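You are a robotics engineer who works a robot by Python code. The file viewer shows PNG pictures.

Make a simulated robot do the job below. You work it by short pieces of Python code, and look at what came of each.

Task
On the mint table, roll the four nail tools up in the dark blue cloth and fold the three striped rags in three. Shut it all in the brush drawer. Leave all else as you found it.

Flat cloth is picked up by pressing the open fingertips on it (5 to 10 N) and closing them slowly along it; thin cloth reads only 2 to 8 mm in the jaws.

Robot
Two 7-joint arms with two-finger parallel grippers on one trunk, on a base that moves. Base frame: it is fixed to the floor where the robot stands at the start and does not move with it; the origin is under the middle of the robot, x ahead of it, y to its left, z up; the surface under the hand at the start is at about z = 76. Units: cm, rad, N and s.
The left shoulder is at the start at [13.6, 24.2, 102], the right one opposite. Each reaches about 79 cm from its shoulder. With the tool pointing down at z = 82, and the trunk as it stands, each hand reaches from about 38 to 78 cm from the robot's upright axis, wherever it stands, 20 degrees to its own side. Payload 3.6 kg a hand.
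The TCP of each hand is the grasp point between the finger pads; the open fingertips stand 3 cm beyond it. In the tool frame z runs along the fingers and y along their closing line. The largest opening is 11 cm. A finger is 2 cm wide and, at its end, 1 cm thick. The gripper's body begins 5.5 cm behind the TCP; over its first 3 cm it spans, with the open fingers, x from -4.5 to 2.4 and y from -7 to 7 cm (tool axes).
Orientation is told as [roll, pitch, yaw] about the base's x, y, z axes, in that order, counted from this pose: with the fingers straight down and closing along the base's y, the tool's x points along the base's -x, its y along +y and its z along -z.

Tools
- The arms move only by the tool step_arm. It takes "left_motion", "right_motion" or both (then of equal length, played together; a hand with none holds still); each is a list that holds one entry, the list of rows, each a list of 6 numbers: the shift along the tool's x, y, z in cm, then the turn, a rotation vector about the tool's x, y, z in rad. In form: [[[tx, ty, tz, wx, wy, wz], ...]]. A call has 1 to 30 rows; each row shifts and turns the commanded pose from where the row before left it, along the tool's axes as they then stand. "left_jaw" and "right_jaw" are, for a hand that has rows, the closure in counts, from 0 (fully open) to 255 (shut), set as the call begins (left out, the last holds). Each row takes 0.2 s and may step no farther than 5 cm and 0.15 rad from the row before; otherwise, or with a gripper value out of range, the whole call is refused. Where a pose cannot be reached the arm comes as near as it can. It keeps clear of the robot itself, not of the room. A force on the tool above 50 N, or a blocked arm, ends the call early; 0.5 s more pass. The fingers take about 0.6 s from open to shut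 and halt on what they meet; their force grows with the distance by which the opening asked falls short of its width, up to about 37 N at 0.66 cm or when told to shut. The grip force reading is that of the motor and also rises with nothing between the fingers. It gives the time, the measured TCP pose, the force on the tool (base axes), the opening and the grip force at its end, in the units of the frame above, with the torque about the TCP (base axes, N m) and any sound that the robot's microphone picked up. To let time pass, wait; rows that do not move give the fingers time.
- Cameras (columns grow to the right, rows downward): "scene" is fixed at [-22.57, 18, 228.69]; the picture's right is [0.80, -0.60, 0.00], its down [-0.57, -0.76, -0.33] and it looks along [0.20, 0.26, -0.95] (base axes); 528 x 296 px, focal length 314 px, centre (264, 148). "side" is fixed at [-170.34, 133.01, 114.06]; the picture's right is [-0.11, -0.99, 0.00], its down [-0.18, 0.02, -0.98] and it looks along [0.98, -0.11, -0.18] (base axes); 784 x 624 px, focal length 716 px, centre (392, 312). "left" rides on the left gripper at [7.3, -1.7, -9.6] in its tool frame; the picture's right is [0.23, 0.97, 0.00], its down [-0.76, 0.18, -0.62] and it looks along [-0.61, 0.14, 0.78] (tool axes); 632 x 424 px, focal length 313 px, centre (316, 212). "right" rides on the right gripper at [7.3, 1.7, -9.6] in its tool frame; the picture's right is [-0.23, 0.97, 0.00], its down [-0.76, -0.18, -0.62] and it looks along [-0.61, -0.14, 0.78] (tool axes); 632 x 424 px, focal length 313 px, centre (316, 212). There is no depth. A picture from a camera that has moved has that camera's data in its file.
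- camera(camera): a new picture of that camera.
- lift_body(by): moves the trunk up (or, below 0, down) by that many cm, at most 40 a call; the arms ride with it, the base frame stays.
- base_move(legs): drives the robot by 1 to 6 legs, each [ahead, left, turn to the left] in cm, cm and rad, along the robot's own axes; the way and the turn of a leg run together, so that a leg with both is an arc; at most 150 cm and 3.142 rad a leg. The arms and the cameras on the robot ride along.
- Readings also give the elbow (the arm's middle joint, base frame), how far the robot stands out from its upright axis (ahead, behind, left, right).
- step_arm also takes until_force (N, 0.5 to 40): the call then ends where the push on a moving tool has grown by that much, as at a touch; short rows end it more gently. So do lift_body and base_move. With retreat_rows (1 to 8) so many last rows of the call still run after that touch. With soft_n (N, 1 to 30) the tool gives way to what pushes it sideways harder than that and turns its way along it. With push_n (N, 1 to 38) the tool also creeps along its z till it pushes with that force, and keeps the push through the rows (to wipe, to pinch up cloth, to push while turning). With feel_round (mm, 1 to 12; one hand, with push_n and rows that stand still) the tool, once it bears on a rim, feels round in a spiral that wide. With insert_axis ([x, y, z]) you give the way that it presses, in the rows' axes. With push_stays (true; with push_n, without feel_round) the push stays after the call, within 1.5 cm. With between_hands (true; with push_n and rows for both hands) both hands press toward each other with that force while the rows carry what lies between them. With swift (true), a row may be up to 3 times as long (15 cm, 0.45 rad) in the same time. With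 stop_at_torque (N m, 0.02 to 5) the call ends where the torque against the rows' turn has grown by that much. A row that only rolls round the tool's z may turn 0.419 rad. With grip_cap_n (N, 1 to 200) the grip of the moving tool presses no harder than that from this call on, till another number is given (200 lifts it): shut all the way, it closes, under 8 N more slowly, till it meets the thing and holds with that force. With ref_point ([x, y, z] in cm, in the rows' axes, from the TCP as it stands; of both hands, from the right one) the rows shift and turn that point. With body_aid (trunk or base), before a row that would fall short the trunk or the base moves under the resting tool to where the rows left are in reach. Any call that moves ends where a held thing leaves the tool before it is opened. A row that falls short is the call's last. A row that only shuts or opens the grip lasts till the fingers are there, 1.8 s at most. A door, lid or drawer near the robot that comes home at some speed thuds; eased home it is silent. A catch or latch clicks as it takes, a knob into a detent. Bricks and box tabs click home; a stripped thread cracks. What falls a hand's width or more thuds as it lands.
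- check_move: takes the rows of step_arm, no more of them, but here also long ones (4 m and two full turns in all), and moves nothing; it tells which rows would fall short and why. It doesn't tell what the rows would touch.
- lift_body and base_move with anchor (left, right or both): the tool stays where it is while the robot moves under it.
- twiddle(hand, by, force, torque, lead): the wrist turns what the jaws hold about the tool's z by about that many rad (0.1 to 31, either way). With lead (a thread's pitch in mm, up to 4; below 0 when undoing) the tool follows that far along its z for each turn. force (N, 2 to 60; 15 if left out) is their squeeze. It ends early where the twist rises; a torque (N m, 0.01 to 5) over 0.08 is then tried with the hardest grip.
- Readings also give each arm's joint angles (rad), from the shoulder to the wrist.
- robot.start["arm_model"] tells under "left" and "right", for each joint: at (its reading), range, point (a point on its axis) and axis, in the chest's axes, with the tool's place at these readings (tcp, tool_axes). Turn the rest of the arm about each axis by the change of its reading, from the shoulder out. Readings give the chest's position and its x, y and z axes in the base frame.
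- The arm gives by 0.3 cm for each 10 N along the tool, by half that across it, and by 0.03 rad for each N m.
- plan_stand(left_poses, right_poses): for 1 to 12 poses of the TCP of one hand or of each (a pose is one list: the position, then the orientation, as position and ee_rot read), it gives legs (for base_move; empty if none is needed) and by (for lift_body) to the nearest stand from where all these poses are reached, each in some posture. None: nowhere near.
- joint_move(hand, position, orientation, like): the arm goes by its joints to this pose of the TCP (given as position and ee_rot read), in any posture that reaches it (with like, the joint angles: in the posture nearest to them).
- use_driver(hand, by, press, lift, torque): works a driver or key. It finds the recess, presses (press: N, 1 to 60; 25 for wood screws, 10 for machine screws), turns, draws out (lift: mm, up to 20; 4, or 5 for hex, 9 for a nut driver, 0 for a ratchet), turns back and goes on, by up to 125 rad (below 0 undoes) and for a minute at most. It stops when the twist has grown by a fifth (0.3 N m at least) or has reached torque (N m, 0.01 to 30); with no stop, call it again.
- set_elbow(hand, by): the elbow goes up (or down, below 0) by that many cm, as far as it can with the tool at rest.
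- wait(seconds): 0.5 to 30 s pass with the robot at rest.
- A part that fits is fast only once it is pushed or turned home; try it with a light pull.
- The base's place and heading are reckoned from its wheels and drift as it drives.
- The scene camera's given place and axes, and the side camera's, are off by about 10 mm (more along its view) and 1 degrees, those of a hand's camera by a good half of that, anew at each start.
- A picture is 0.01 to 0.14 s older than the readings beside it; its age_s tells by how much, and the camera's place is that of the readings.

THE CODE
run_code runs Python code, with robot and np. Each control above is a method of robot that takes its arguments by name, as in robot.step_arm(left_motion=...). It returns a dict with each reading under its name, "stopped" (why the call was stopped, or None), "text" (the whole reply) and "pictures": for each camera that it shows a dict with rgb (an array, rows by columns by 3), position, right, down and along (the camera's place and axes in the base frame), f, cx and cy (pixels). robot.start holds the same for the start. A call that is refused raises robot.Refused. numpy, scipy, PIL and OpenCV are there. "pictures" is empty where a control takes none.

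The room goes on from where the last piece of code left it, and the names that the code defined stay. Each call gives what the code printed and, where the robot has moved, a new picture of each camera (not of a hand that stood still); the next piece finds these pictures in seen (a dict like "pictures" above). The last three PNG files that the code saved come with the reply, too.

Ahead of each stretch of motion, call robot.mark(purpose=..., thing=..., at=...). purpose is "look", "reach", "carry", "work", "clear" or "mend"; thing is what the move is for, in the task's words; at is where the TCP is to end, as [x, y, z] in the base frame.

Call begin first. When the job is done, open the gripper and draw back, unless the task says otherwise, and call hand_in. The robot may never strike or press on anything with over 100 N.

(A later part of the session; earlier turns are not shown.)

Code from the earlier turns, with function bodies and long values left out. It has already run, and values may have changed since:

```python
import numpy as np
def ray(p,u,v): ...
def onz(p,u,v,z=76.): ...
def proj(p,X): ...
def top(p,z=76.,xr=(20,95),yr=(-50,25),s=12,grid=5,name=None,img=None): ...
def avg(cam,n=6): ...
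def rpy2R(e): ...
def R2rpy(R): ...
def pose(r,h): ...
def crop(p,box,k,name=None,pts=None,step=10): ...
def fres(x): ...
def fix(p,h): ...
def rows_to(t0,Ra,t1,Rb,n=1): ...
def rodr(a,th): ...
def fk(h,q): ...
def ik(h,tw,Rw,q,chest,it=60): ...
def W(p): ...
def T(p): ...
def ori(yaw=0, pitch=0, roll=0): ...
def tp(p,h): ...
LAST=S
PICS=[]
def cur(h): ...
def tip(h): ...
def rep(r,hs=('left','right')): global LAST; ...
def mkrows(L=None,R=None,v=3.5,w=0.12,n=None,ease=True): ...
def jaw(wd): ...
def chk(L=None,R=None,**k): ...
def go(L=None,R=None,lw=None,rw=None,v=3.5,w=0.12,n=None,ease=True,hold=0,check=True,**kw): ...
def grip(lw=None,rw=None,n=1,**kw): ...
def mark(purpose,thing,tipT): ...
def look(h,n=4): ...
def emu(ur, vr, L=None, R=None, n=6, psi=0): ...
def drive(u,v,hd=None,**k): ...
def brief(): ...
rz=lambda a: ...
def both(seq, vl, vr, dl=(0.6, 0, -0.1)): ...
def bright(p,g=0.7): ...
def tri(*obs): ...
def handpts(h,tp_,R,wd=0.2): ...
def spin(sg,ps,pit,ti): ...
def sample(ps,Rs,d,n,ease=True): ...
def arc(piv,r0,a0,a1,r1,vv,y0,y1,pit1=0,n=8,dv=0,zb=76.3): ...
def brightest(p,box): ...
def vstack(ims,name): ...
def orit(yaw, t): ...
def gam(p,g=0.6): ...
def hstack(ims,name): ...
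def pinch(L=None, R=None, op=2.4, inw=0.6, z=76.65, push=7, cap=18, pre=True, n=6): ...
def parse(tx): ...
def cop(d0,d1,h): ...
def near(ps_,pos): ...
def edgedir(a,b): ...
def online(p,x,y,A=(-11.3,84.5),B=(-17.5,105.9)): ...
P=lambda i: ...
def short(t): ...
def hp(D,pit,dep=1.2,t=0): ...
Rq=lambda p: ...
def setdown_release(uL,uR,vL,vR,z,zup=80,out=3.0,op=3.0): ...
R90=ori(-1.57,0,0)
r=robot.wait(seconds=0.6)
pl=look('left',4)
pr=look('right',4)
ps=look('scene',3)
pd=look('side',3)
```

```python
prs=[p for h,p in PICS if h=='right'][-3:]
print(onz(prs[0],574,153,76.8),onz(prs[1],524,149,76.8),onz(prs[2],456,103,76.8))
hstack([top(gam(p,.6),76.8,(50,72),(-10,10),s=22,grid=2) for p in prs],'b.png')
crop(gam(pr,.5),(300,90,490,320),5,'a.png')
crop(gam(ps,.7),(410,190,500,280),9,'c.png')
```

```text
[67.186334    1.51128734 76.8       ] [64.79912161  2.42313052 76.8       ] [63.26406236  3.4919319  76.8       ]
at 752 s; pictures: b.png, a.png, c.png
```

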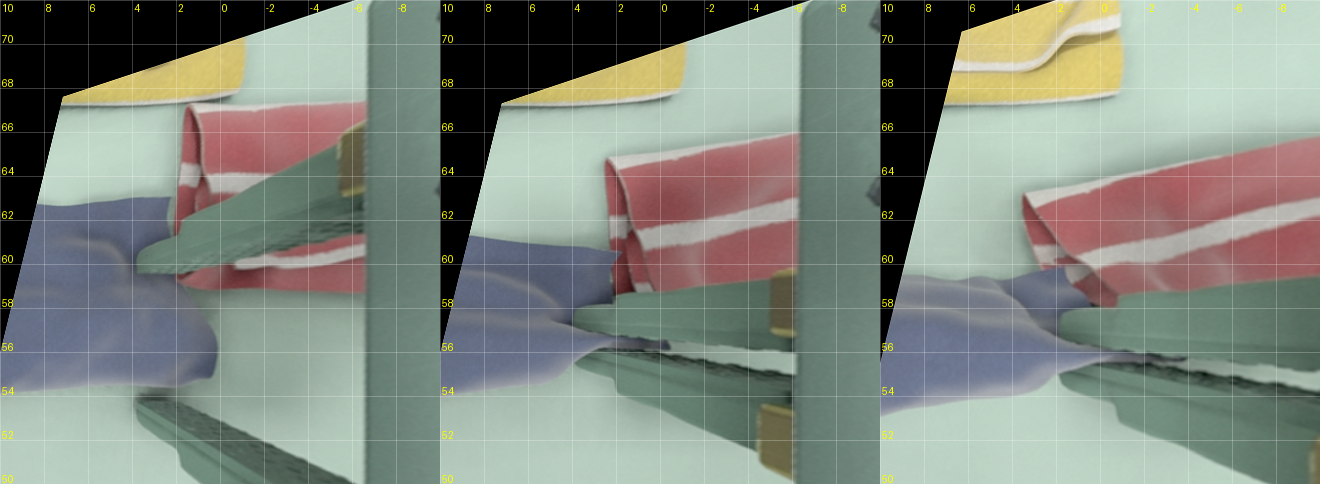

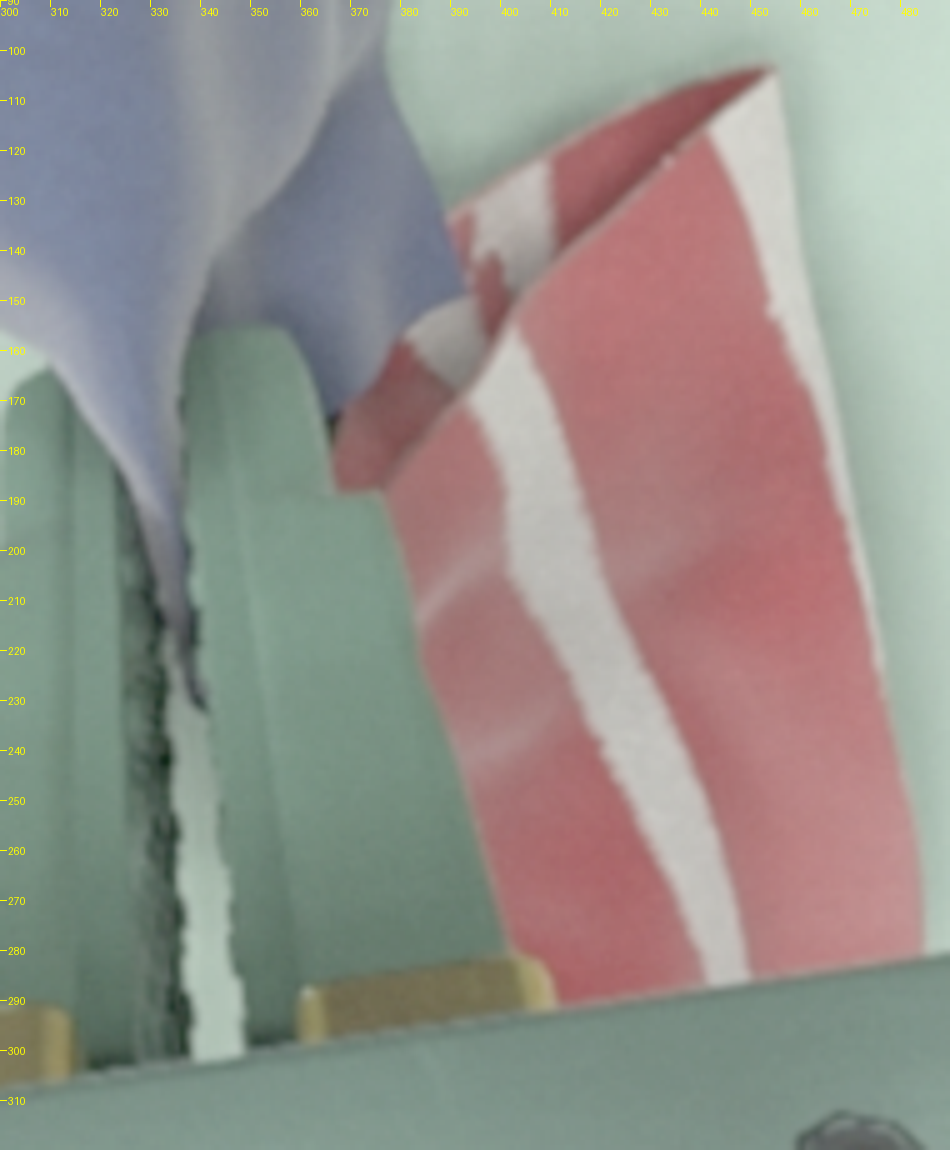

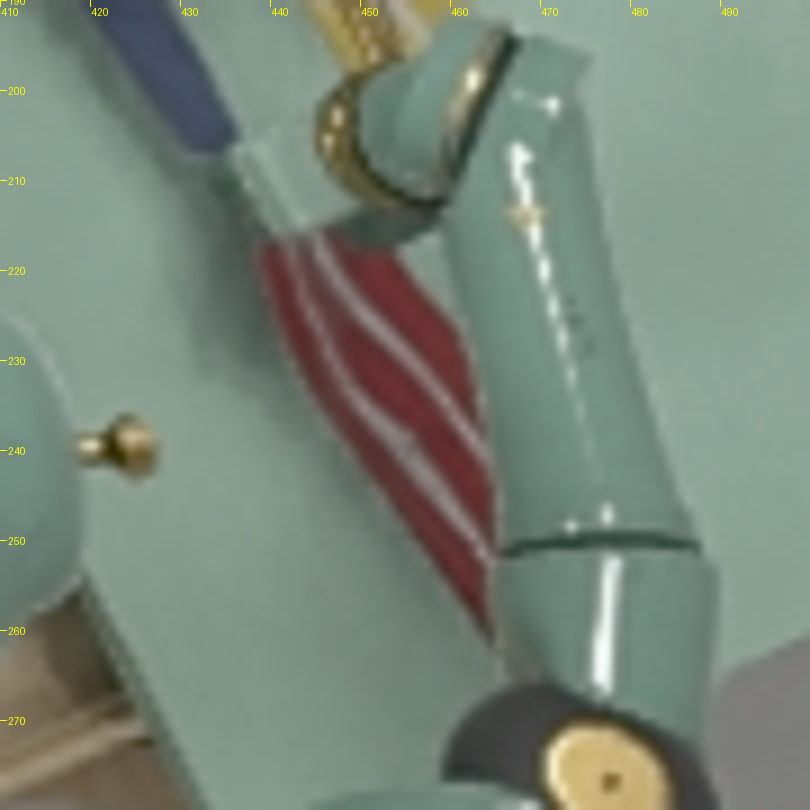

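```python
mark('mend','red striped rag',(54.5,6,81))
go(L=[((54.0,26.3,81),None)],R=[((54.4,6.0,81),None)],v=1.0,check=False)
pr=look('right',4); ps=look('scene',3)
crop(gam(pr,.5),(250,60,520,320),4,'a.png')
crop(gam(ps,.7),(400,180,500,280),9,'c.png')
```

```text
t=753.1 stopped=None
 left: tcp[54.01, 26.29, 84.0] tip[54.01, 26.29, 81.0] rpy[-0.0, 0.0, -1.57] F[0.4, -0.2, 0.0] w=0.43 gf=17.0 q[2.0, 0.8, -1.7, 1.7, 2.2, -1.8, -0.1]
 right: tcp[54.38, 5.93, 83.97] tip[54.39, 5.92, 80.97] rpy[0.0, -0.0, -1.57] F[0.4, -0.2, 0.1] w=0.43 gf=19.2 q[2.1, 0.0, -1.9, 1.2, -1.8, 1.6, -0.9]
 {"left joints allow a turn about the tool's z of": [3.491, -3.491], "right joints allow a turn about the tool's z of": [4.014, -2.094]}
at 753 s; pictures: scene, right, left, side, a.png, c.png
```

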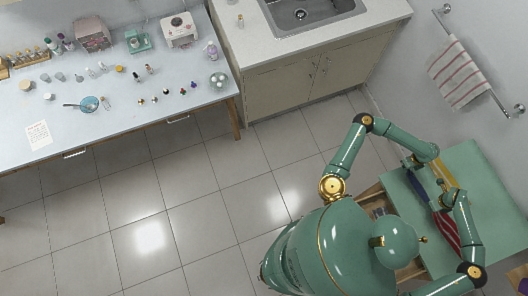

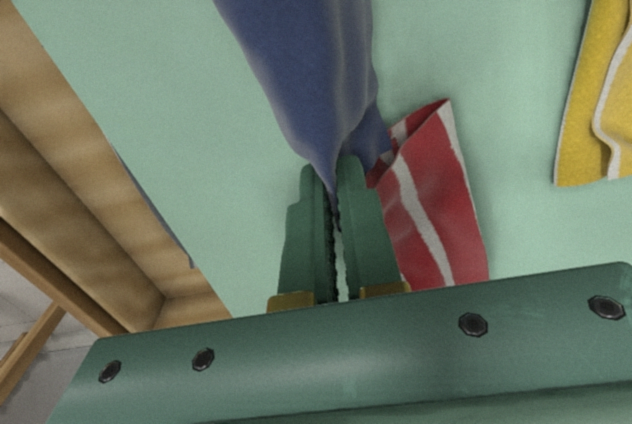

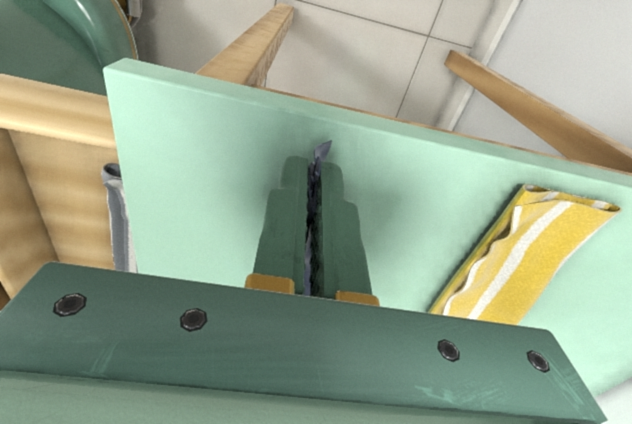

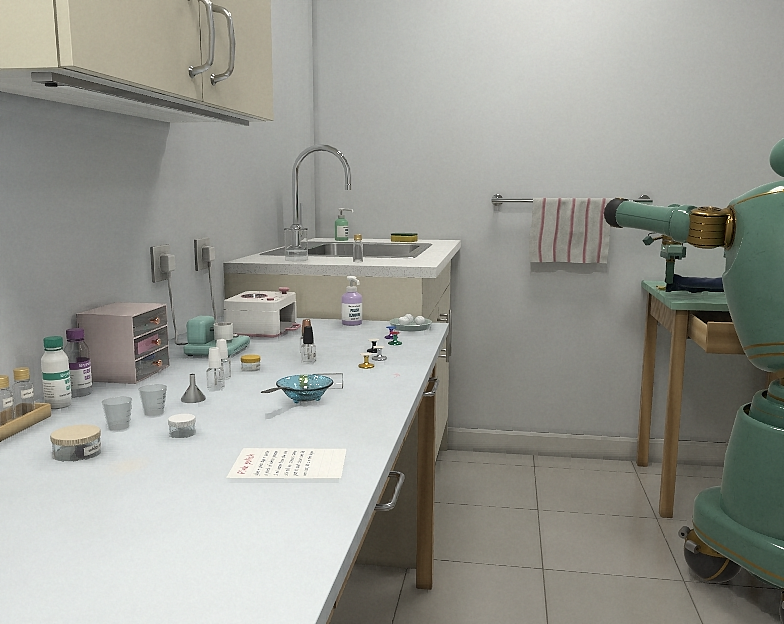

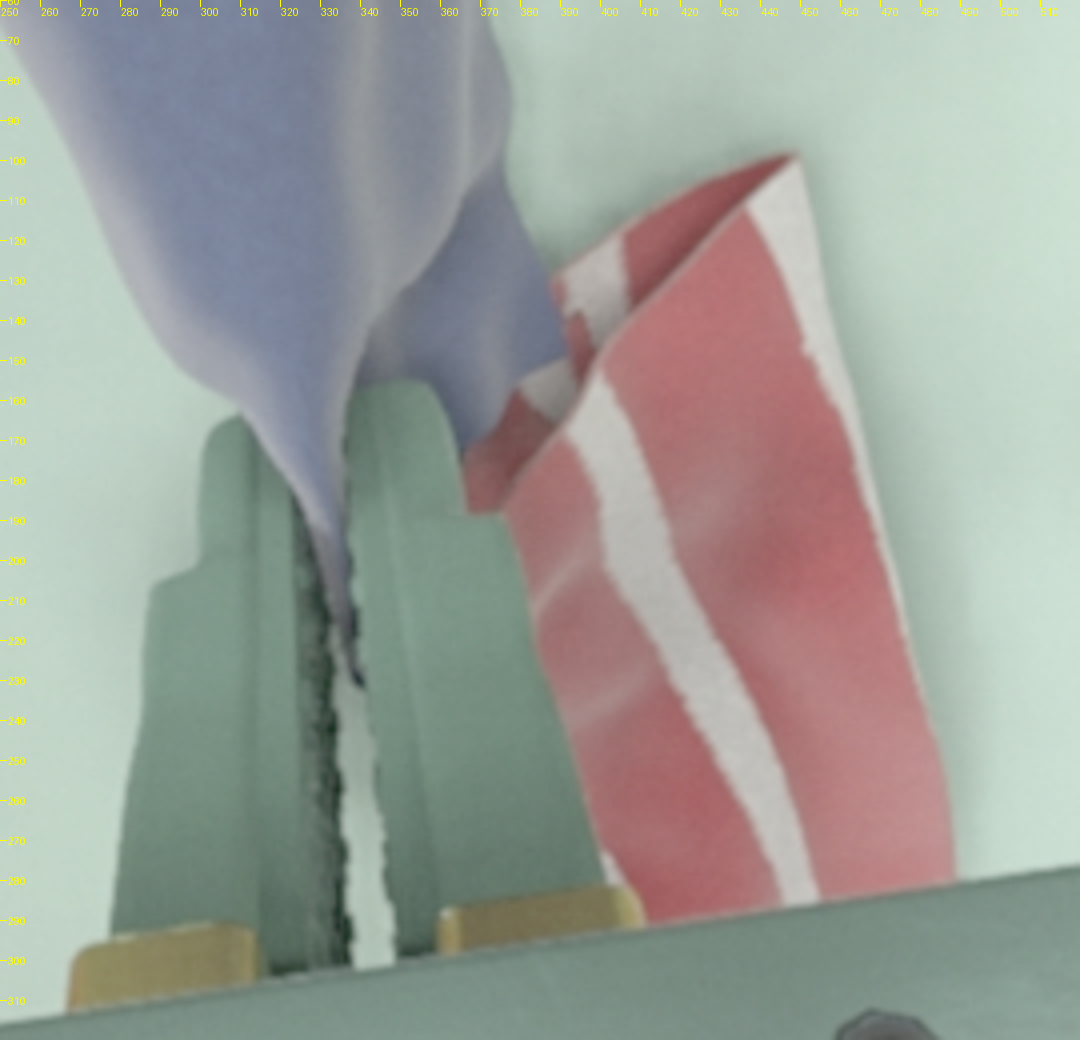

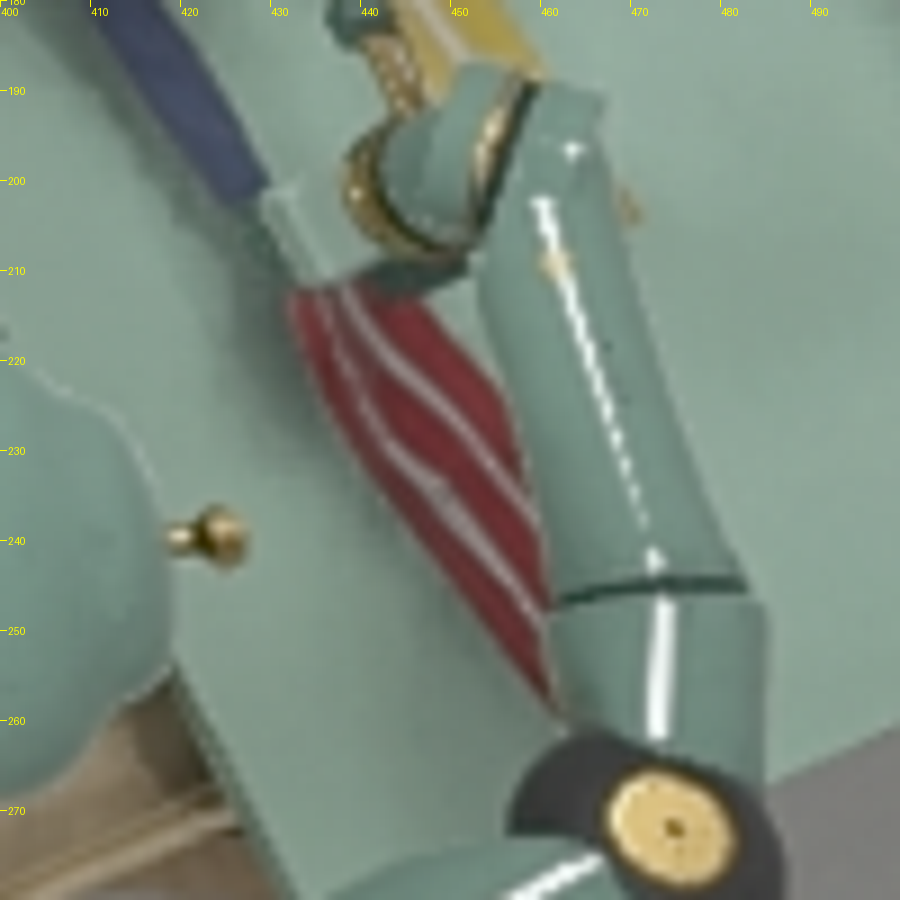

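```python
go(L=[((51.6,26.3,76.9),None)],R=[((52.0,6.0,76.9),None)],v=1.0,check=False)
grip(rw=3.0,n=1)
go(L=[((51.6,28.8,77.0),None)],R=[((52.0,8.5,77.2),None)],v=0.8,check=False)
pr=look('right',4); ps=look('scene',3); pl=look('left',3)
crop(gam(pr,.5),(200,0,560,320),3,'a.png')
top(gam(pr,.6),76.8,(44,68),(-8,14),s=26,grid=2,name='b.png')
crop(gam(ps,.7),(380,150,500,280),7,'c.png')
```

```text
t=754.9 stopped=None
 left: tcp[51.62, 26.23, 79.91] tip[51.62, 26.23, 76.91] rpy[-0.0, 0.0, -1.57] F[0.6, -0.0, 0.2] w=0.43 gf=17.4 q[2.0, 0.8, -1.8, 1.8, 2.1, -1.7, -0.1]
 right: tcp[51.96, 6.05, 80.0] tip[51.97, 6.04, 77.0] rpy[0.0, -0.0, -1.58] F[0.3, 0.3, 0.1] w=0.43 gf=19.2 q[2.1, 0.0, -1.9, 1.4, -1.8, 1.6, -0.8]
 {"left joints allow a turn about the tool's z of": [3.491, -3.316], "right joints allow a turn about the tool's z of": [4.189, -2.269]}
t=755.7 stopped=None
 right: tcp[51.93, 6.1, 79.92] tip[51.95, 6.09, 76.92] rpy[0.0, -0.0, -1.58] F[0.3, -0.0, 0.2] w=3.04 gf=0.1 q[2.1, 0.0, -1.9, 1.4, -1.8, 1.6, -0.8]
 {'left_mean force': [0.47, -0.23, 0.16], 'right_mean force': [0.43, 0.12, 0.13], "right joints allow a turn about the tool's z of": [4.189, -2.269]}
t=757.1 stopped=None
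 left: tcp[51.64, 28.87, 79.95] tip[51.63, 28.87, 76.95] rpy[-0.0, 0.0, -1.57] F[0.3, 0.2, 0.1] w=0.43 gf=17.8 q[2.0, 0.9, -1.8, 1.8, 2.1, -1.7, -0.1]
 right: tcp[51.98, 8.51, 80.22] tip[51.99, 8.5, 77.22] rpy[0.0, -0.0, -1.57] F[0.0, -0.1, 0.1] w=3.04 gf=0.1 q[2.1, -0.0, -1.9, 1.3, -1.8, 1.6, -0.8]
 {"left joints allow a turn about the tool's z of": [3.491, -3.491], "right joints allow a turn about the tool's z of": [4.189, -2.094]}
at 757 s; pictures: scene, right, left, side, a.png, b.png, c.png
```

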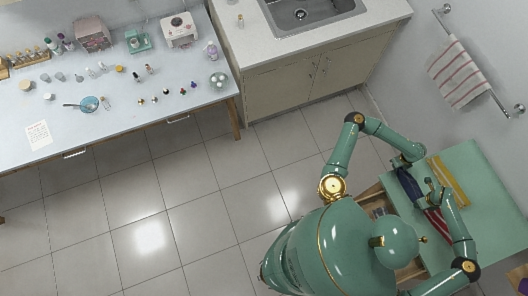

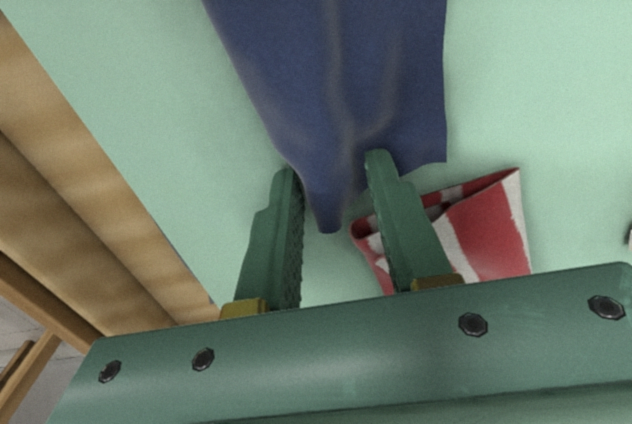

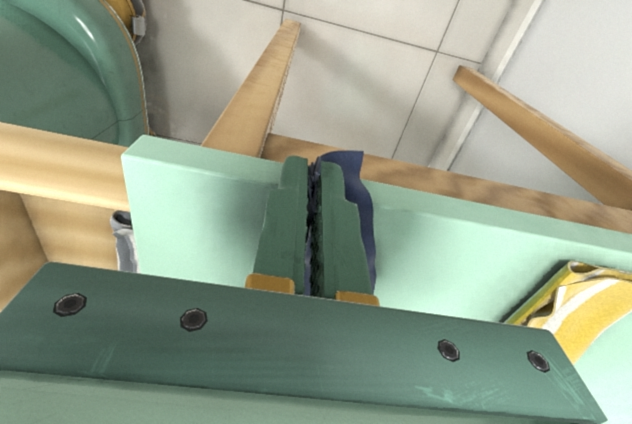

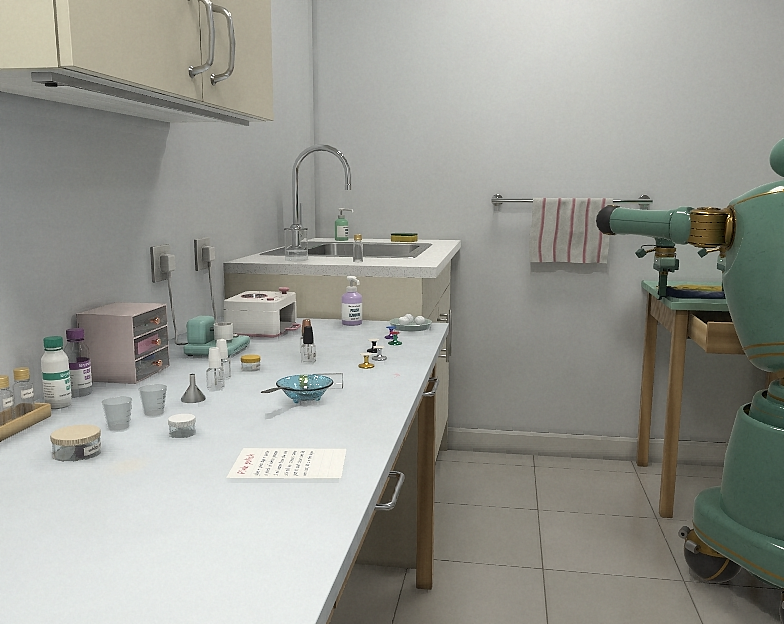

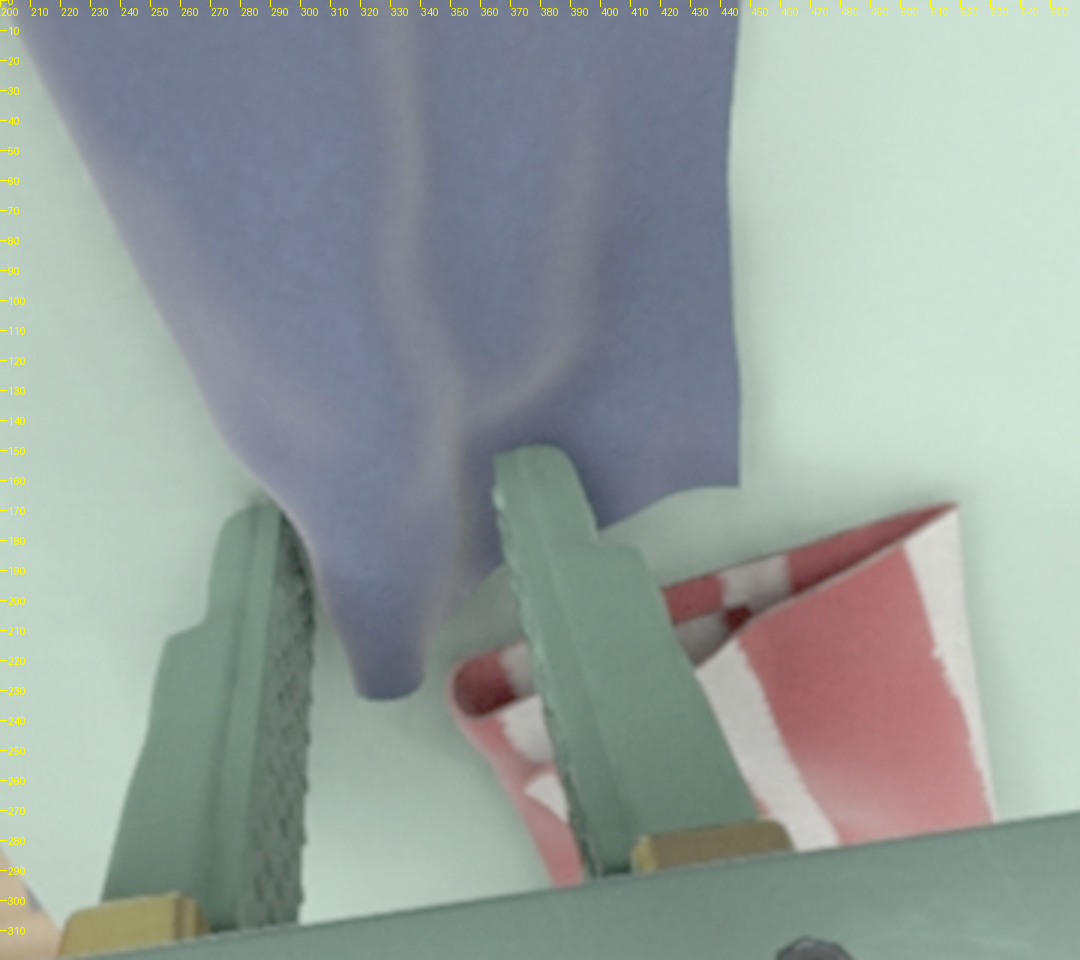

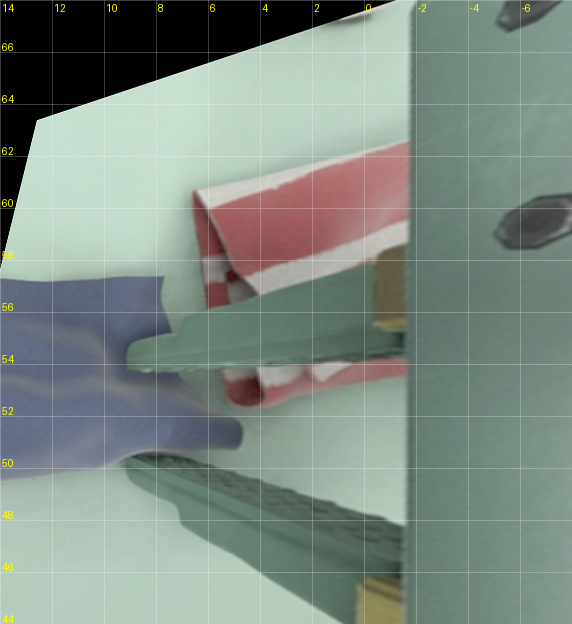

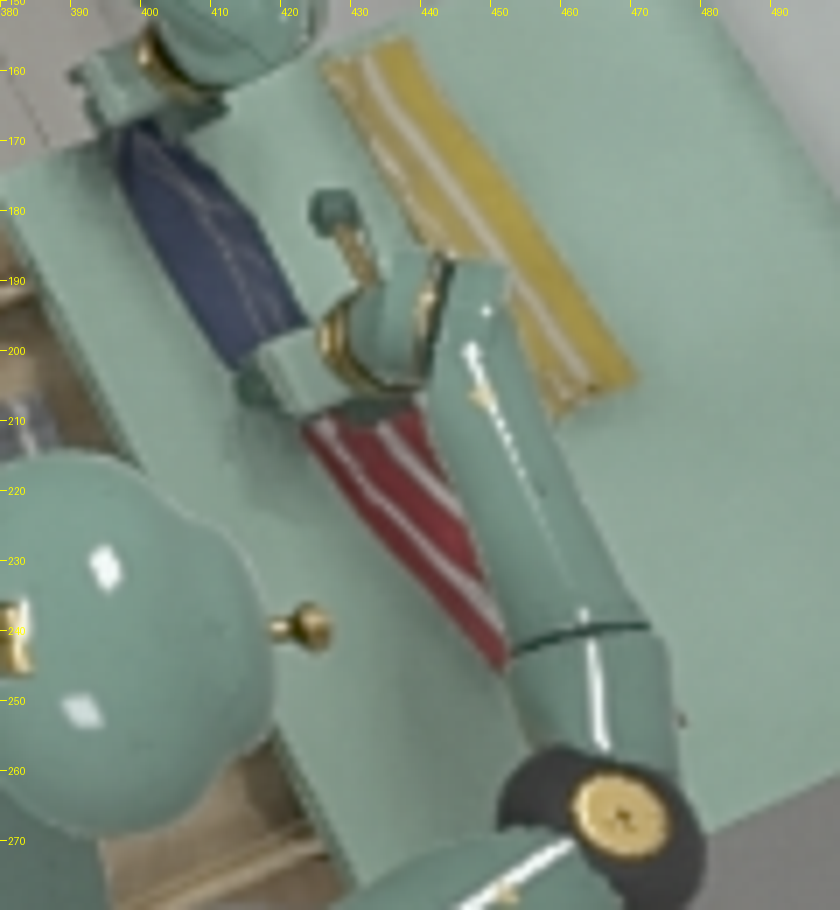

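```python
mark('reach','tool roll in the dark blue cloth',(52,8.4,76.55))
go(R=[((51.9,8.4,76.55),None)],n=2,ease=False,check=False)
grip(rw=0,n=1,grip_cap_n=20)
r=robot.wait(seconds=0.5); rep(r,['right'])
assert 0.3<r['right_grip_width']<0.9
mark('carry','tool roll in the dark blue cloth',(30,-10,66))
go(L=[((50.6,28.6,82.5),None)],R=[((50.7,8.4,82.3),None)],v=1.2,check=False)
pr=look('right',4); ps=look('scene',3); pd=look('side',3)
crop(gam(pr,.5),(150,0,560,320),3,'a.png')
hstack([crop(gam(ps,.7),(380,150,490,270),6),crop(gam(pd,.6),(640,250,735,310),9)],'c.png')
```

```text
t=757.8 stopped=None
 right: tcp[51.88, 8.41, 79.62] tip[51.89, 8.4, 76.62] rpy[0.0, -0.0, -1.57] F[0.3, 0.2, 0.2] w=3.04 gf=0.1 q[2.0, -0.0, -1.9, 1.3, -1.8, 1.6, -0.8]
 {"right joints allow a turn about the tool's z of": [4.189, -2.269]}
t=760.0 stopped=None
 right: tcp[51.88, 8.37, 79.61] tip[51.88, 8.36, 76.61] rpy[0.0, -0.0, -1.57] F[0.3, 0.7, 0.9] w=0.47 gf=19.8 q[2.0, -0.0, -1.9, 1.3, -1.8, 1.6, -0.8]
 {'left_mean force': [0.12, -0.2, 0.03], 'right_mean force': [0.36, 0.29, 0.58], "right joints allow a turn about the tool's z of": [4.189, -2.269]}
t=760.9 stopped=None
 right: tcp[51.88, 8.37, 79.6] tip[51.88, 8.37, 76.6] rpy[0.0, -0.0, -1.57] F[0.4, 0.8, 1.1] w=0.47 gf=19.2 q[2.0, -0.0, -1.9, 1.3, -1.8, 1.6, -0.8]
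 {'left_mean force': [0.09, -0.31, -0.04], 'right_mean force': [0.52, 0.5, 1.12]}
t=763.2 stopped=None
 left: tcp[50.53, 28.59, 85.5] tip[50.53, 28.59, 82.5] rpy[-0.0, 0.0, -1.57] F[0.1, -0.1, -0.1] w=0.43 gf=16.8 q[2.1, 0.9, -1.7, 1.8, 2.3, -1.8, -0.1]
 right: tcp[50.64, 8.44, 85.26] tip[50.64, 8.43, 82.26] rpy[-0.0, -0.0, -1.57] F[0.4, 0.2, -0.4] w=0.47 gf=20.3 q[2.2, -0.0, -1.8, 1.3, -1.8, 1.6, -0.8]
 {"left joints allow a turn about the tool's z of": [3.491, -3.491], "right joints allow a turn about the tool's z of": [3.84, -2.094]}
at 763 s; pictures: scene, right, left, side, a.png, c.png
```

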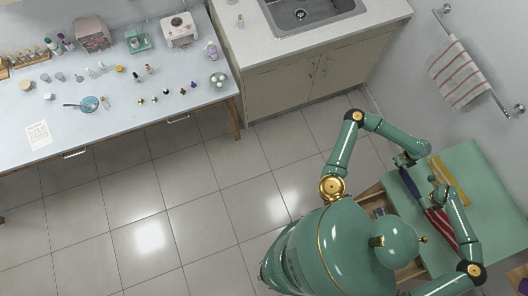

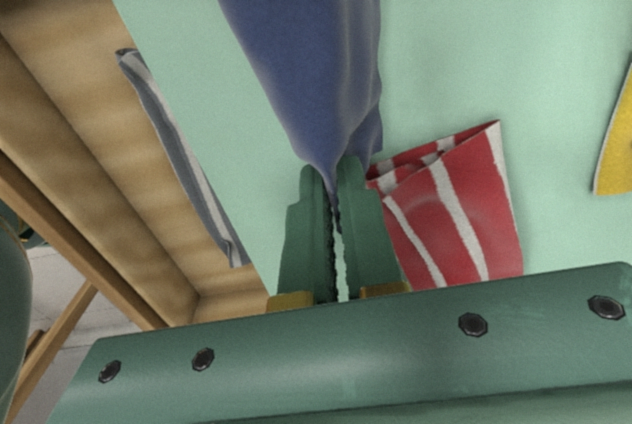

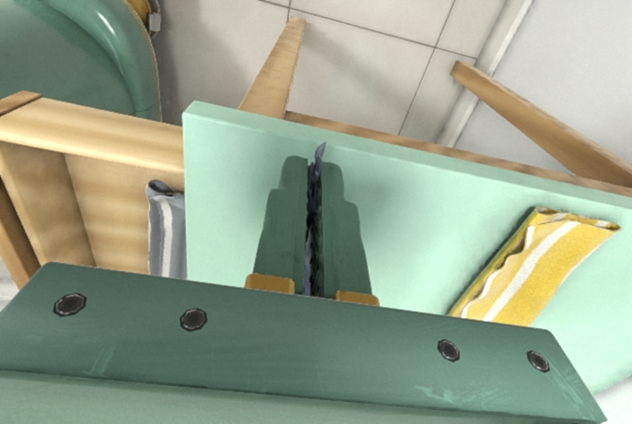

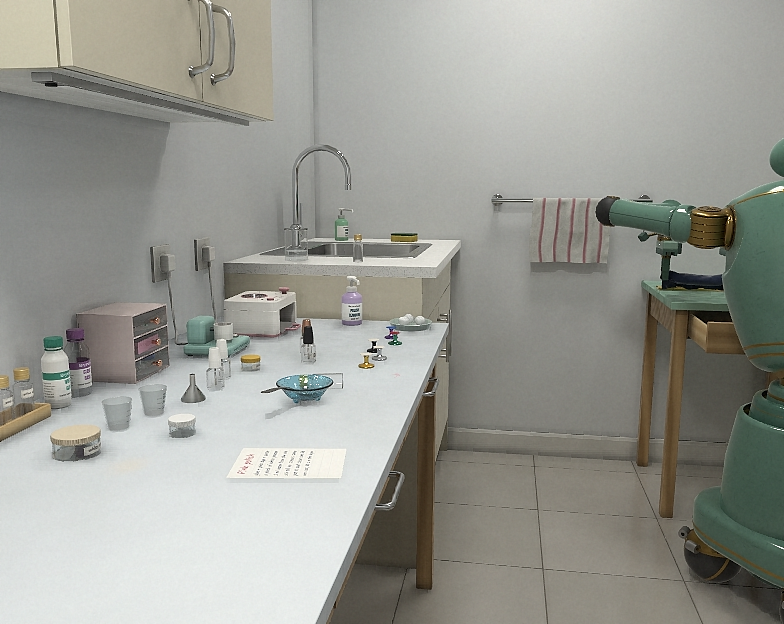

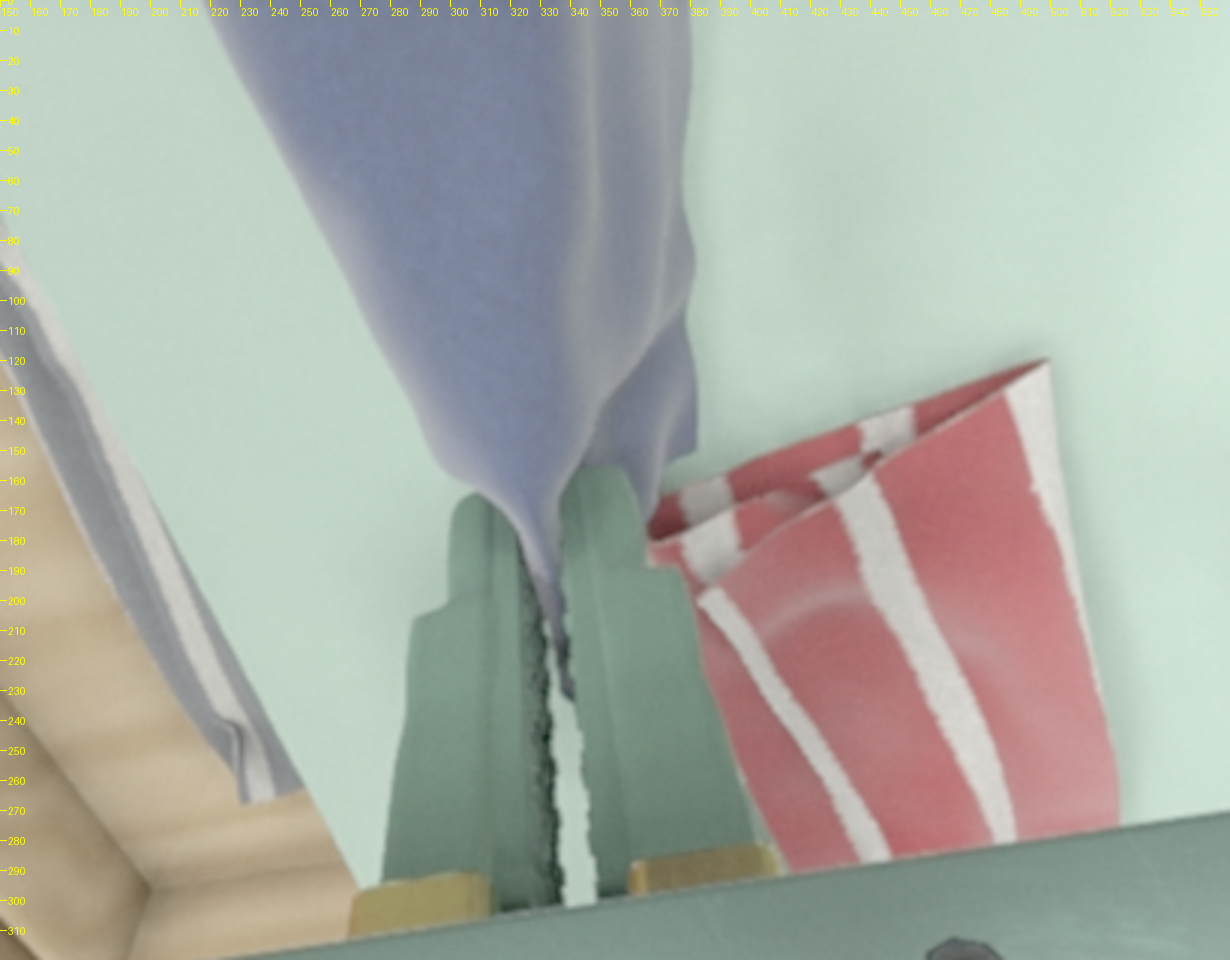

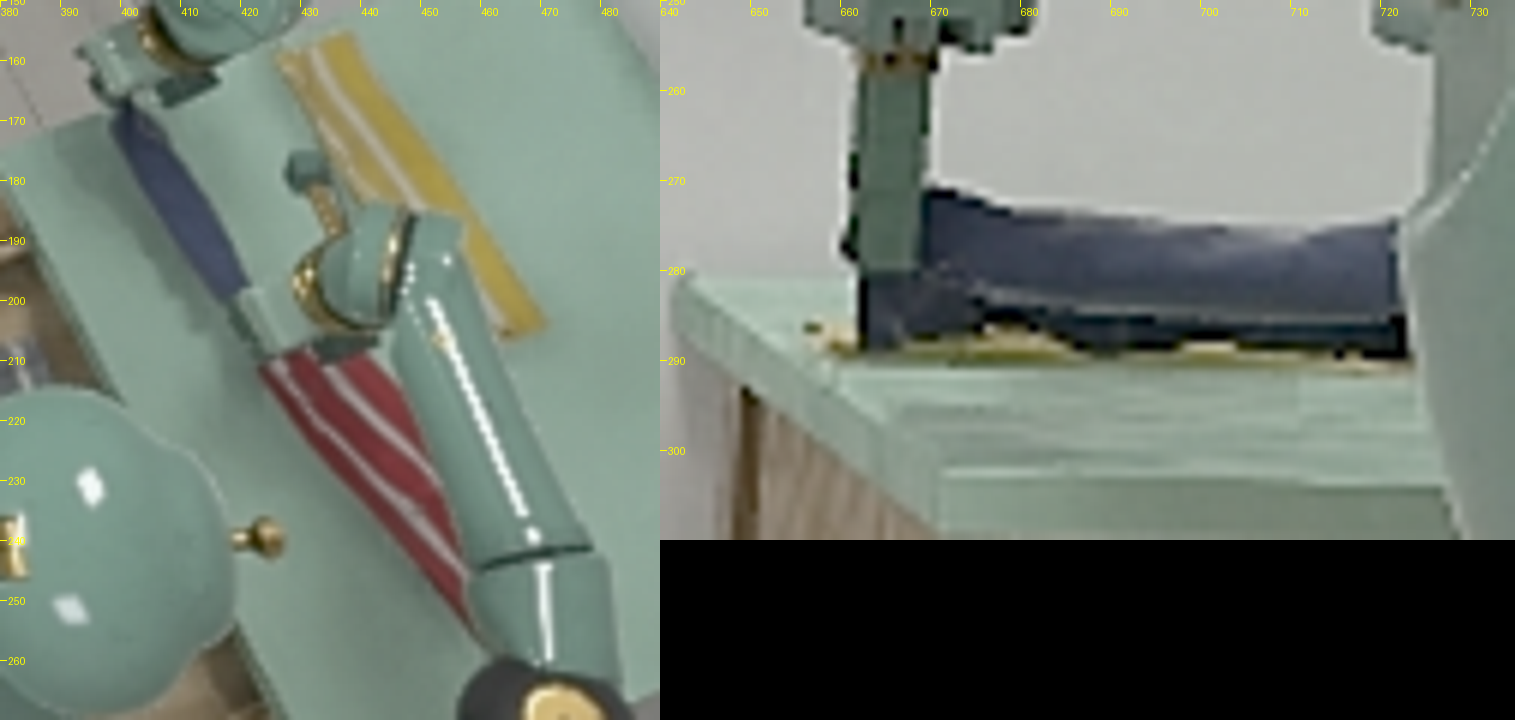

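```python
print(tip('left'),tip('right'))
ps=look('scene',3); pl=look('left',2); pr=look('right',2)
crop(ps,(340,130,520,296),5,'a.png')
from PIL import Image
Image.fromarray(np.hstack([pl['rgb'],pr['rgb']]).astype(np.uint8)).save('b.png')
```

```text
[50.52763599 28.59485927 82.500006  ] [50.64246334  8.4318575  82.260024  ]
at 763 s; pictures: a.png, b.png
```

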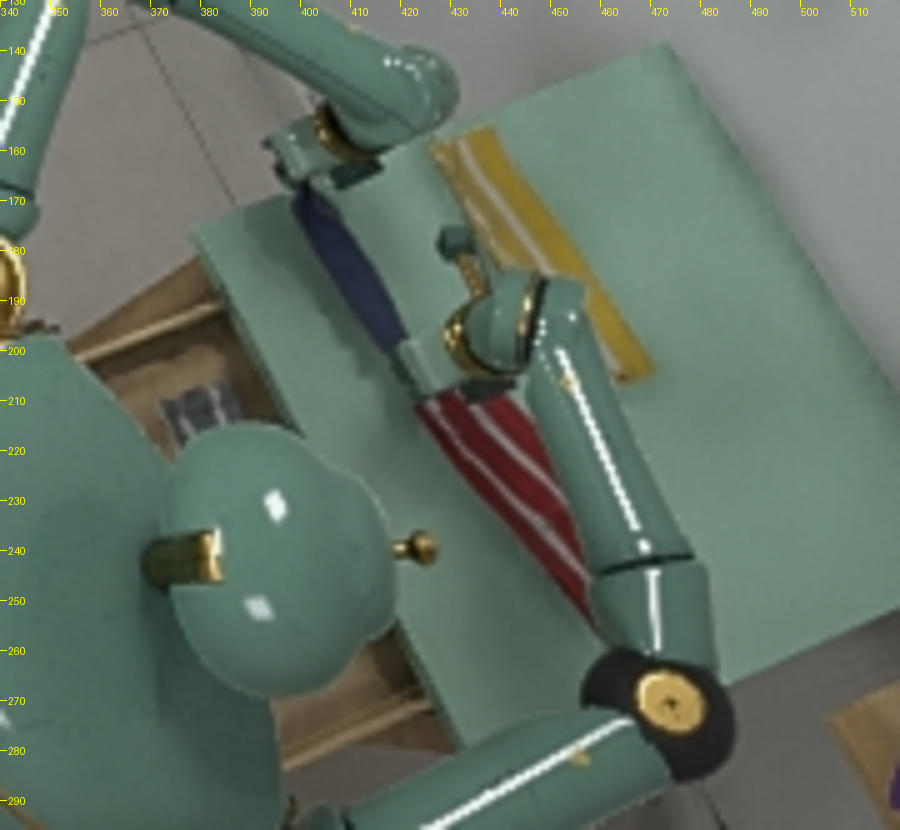

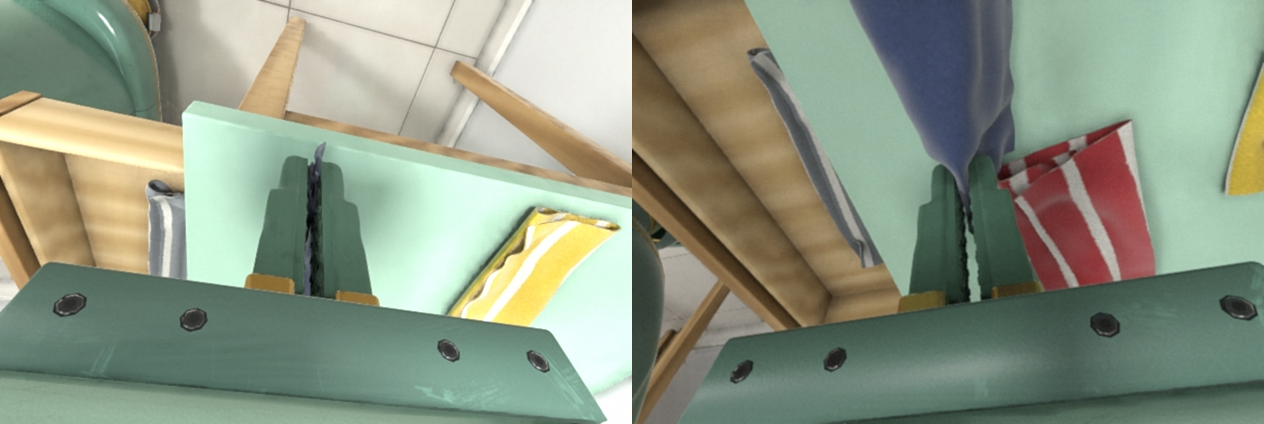

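```python
pd=look('side',3)
uv,a=proj(pd,np.array([tip('left'),tip('right'),[30,10,66],[30,-10,66]])); print(uv)
x0,y0=int(uv[:,0].min())-40,int(uv[:,1].min())-40
crop(pd,(x0,y0,x0+160,y0+130),6,'a.png')
Rp=lambda p: ori(-1.5708,p,0)
print(np.round(cur('left')[1],2),np.round(cur('right')[1],2))
for pit in (0.15,0.08,0):
    Lw=[((37,16,82.5),Rp(pit*.6)),((30,10.3,78),Rp(pit)),((28.8,10.3,69),Rp(pit)),((30.6,10.3,65.4),Rp(pit))]
    Rw=[((p[0]-.3,p[1]-20.15,p[2]-.2),R_) for p,R_ in Lw]
    print(pit,chk(Lw,Rw,v=3.5))
print(LAST['text'])
```

```text
[[669.54304756 276.02827222]
 [733.17315396 277.96878786]
 [743.62069008 339.1394624 ]
 [813.74229891 341.41772031]]
[[-0.  1. -0.]
 [ 1.  0. -0.]
 [ 0. -0. -1.]] [[ 0.  1. -0.]
 [ 1. -0. -0.]
 [-0.  0. -1.]]
0.15 13 rows: every row is in reach
0.08 13 rows: every row is in reach
0 13 rows: right hand would fall short: row 8, 9 (row 8: joint 4 at its end (1 is at the shoulder); short by 0.7 cm and 0.0 rad; another posture of the arm reaches the last pose; with body_aid the robot looks for a place from which the rows are in reach)
t: 763.2
left_position: [56.33, 14.08, 85.5]
left_ee_rot: [-0.002, 0.0, -1.838]
left_force: [0.1, -0.1, -0.1]
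left_ft_torque: [0.01, 0.01, 0.03]
left_grip_width: 0.43
left_grip_force: 16.8
left_joint angles: [2.093, 0.904, -1.74, 1.847, 2.262, -1.841, -0.056]
left_elbow: [43.2, 39.79, 105.7]
right_position: [51.06, -5.37, 85.26]
right_ee_rot: [0.0, -0.004, -1.843]
right_force: [0.4, 0.1, -0.4]
right_ft_torque: [-0.01, 0.06, 0.0]
right_grip_width: 0.47
right_grip_force: 20.3
right_joint angles: [2.155, -0.01, -1.84, 1.349, -1.752, 1.646, -0.77]
right_elbow: [33.8, -28.09, 109.21]
left joints allow a turn about the tool's z of: [3.491, -3.491]
right joints allow a turn about the tool's z of: [3.84, -2.094]
trunk travel left (down, up): [-14.1, 62.2]
robot x, y, heading: [-3.02, 3.85, -0.272]
stands out: [61.0, 33.0, 54.0, 30.0]
chest position: [8.45, 0.77, 102.69]
chest axes: [[0.9114, -0.2519, -0.3254], [0.2664, 0.9639, -0.0002], [0.3137, -0.0865, 0.9456]]
at 763 s; pictures: scene, side, a.png
```

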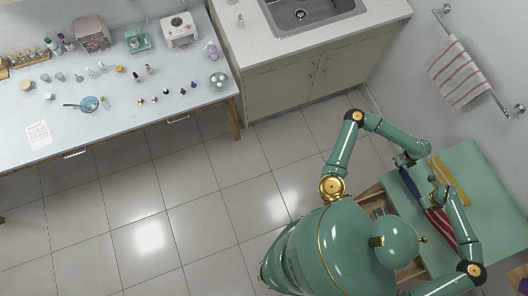

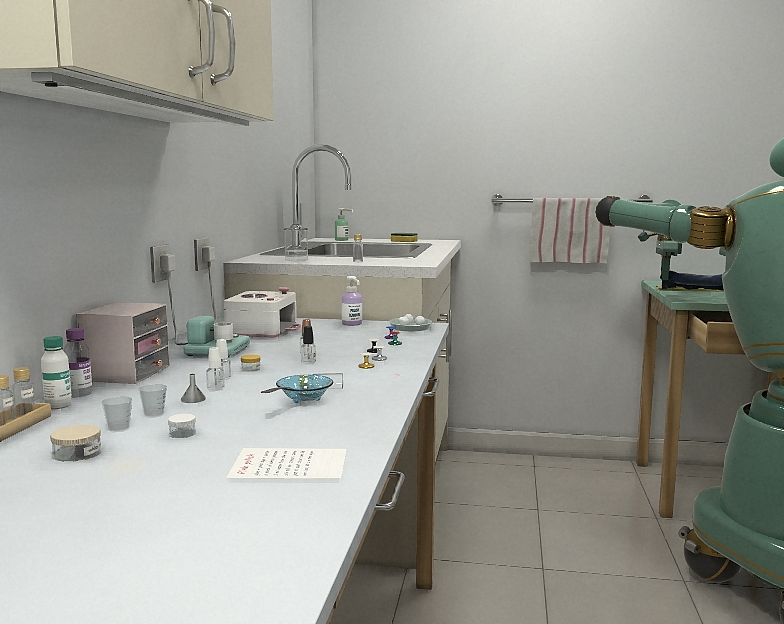

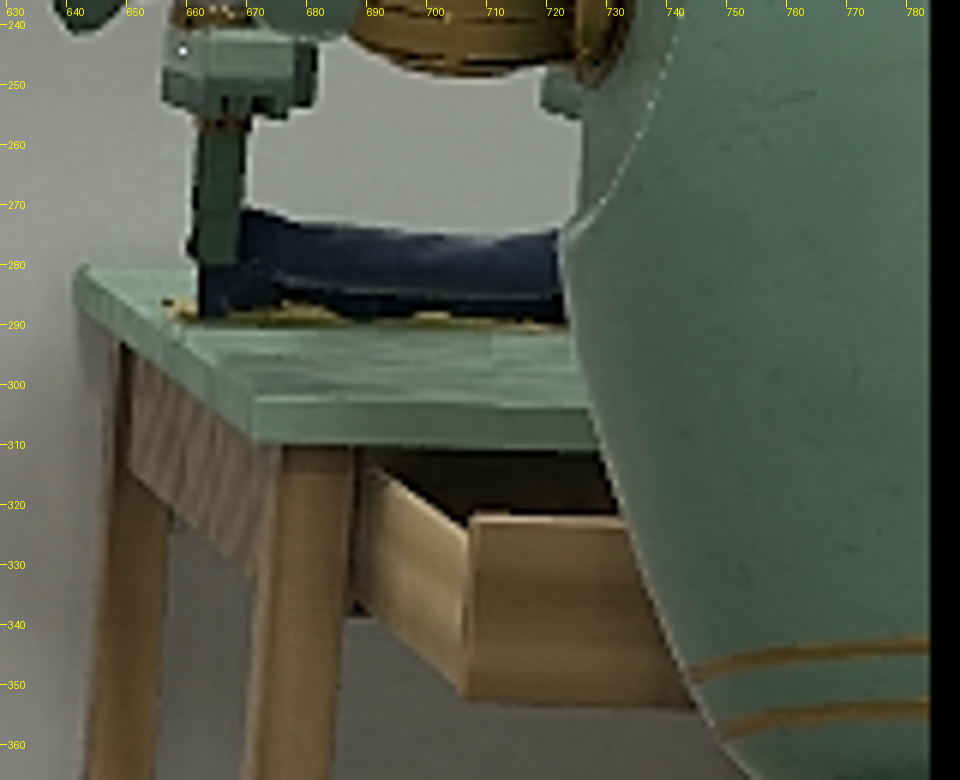

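```python
pit=0.12
Lw=[((38,17,82.5),Rp(pit*.6)),((30.6,10.4,78.5),Rp(pit)),((29.3,10.3,70.5),Rp(pit))]
Rw=[((p[0]-.3,p[1]-20.15,p[2]-.2),R_) for p,R_ in Lw]
mark('carry','blue roll with the nail tools',(30.6,10.3,65.6))
r=go(L=Lw,R=Rw,v=2.6)
pl=look('left',2); pr=look('right',2)
Image.fromarray(np.hstack([pl['rgb'],pr['rgb']]).astype(np.uint8)).save('b.png')
top(pr,65.3,(22,46),(-16,22),s=22,grid=2,name='a.png')
```

```text
t=766.7 stopped=None
 left: tcp[29.7, 10.35, 73.38] tip[29.36, 10.35, 70.4] rpy[-0.11, 0.0, -1.57] F[0.4, 0.2, 0.5] w=0.43 gf=17.0 q[1.9, 0.4, -2.0, 2.3, 1.8, -1.5, 0.8]
 right: tcp[29.43, -9.89, 73.26] tip[29.09, -9.88, 70.28] rpy[-0.11, 0.0, -1.57] F[0.2, 0.6, -0.1] w=0.47 gf=19.5 q[2.0, 0.6, -2.1, 2.4, -2.2, 1.4, -0.1]
 {"left joints allow a turn about the tool's z of": [4.363, -2.269], "right joints allow a turn about the tool's z of": [3.84, -3.142]}
at 767 s; pictures: scene, right, left, side, b.png, a.png
```

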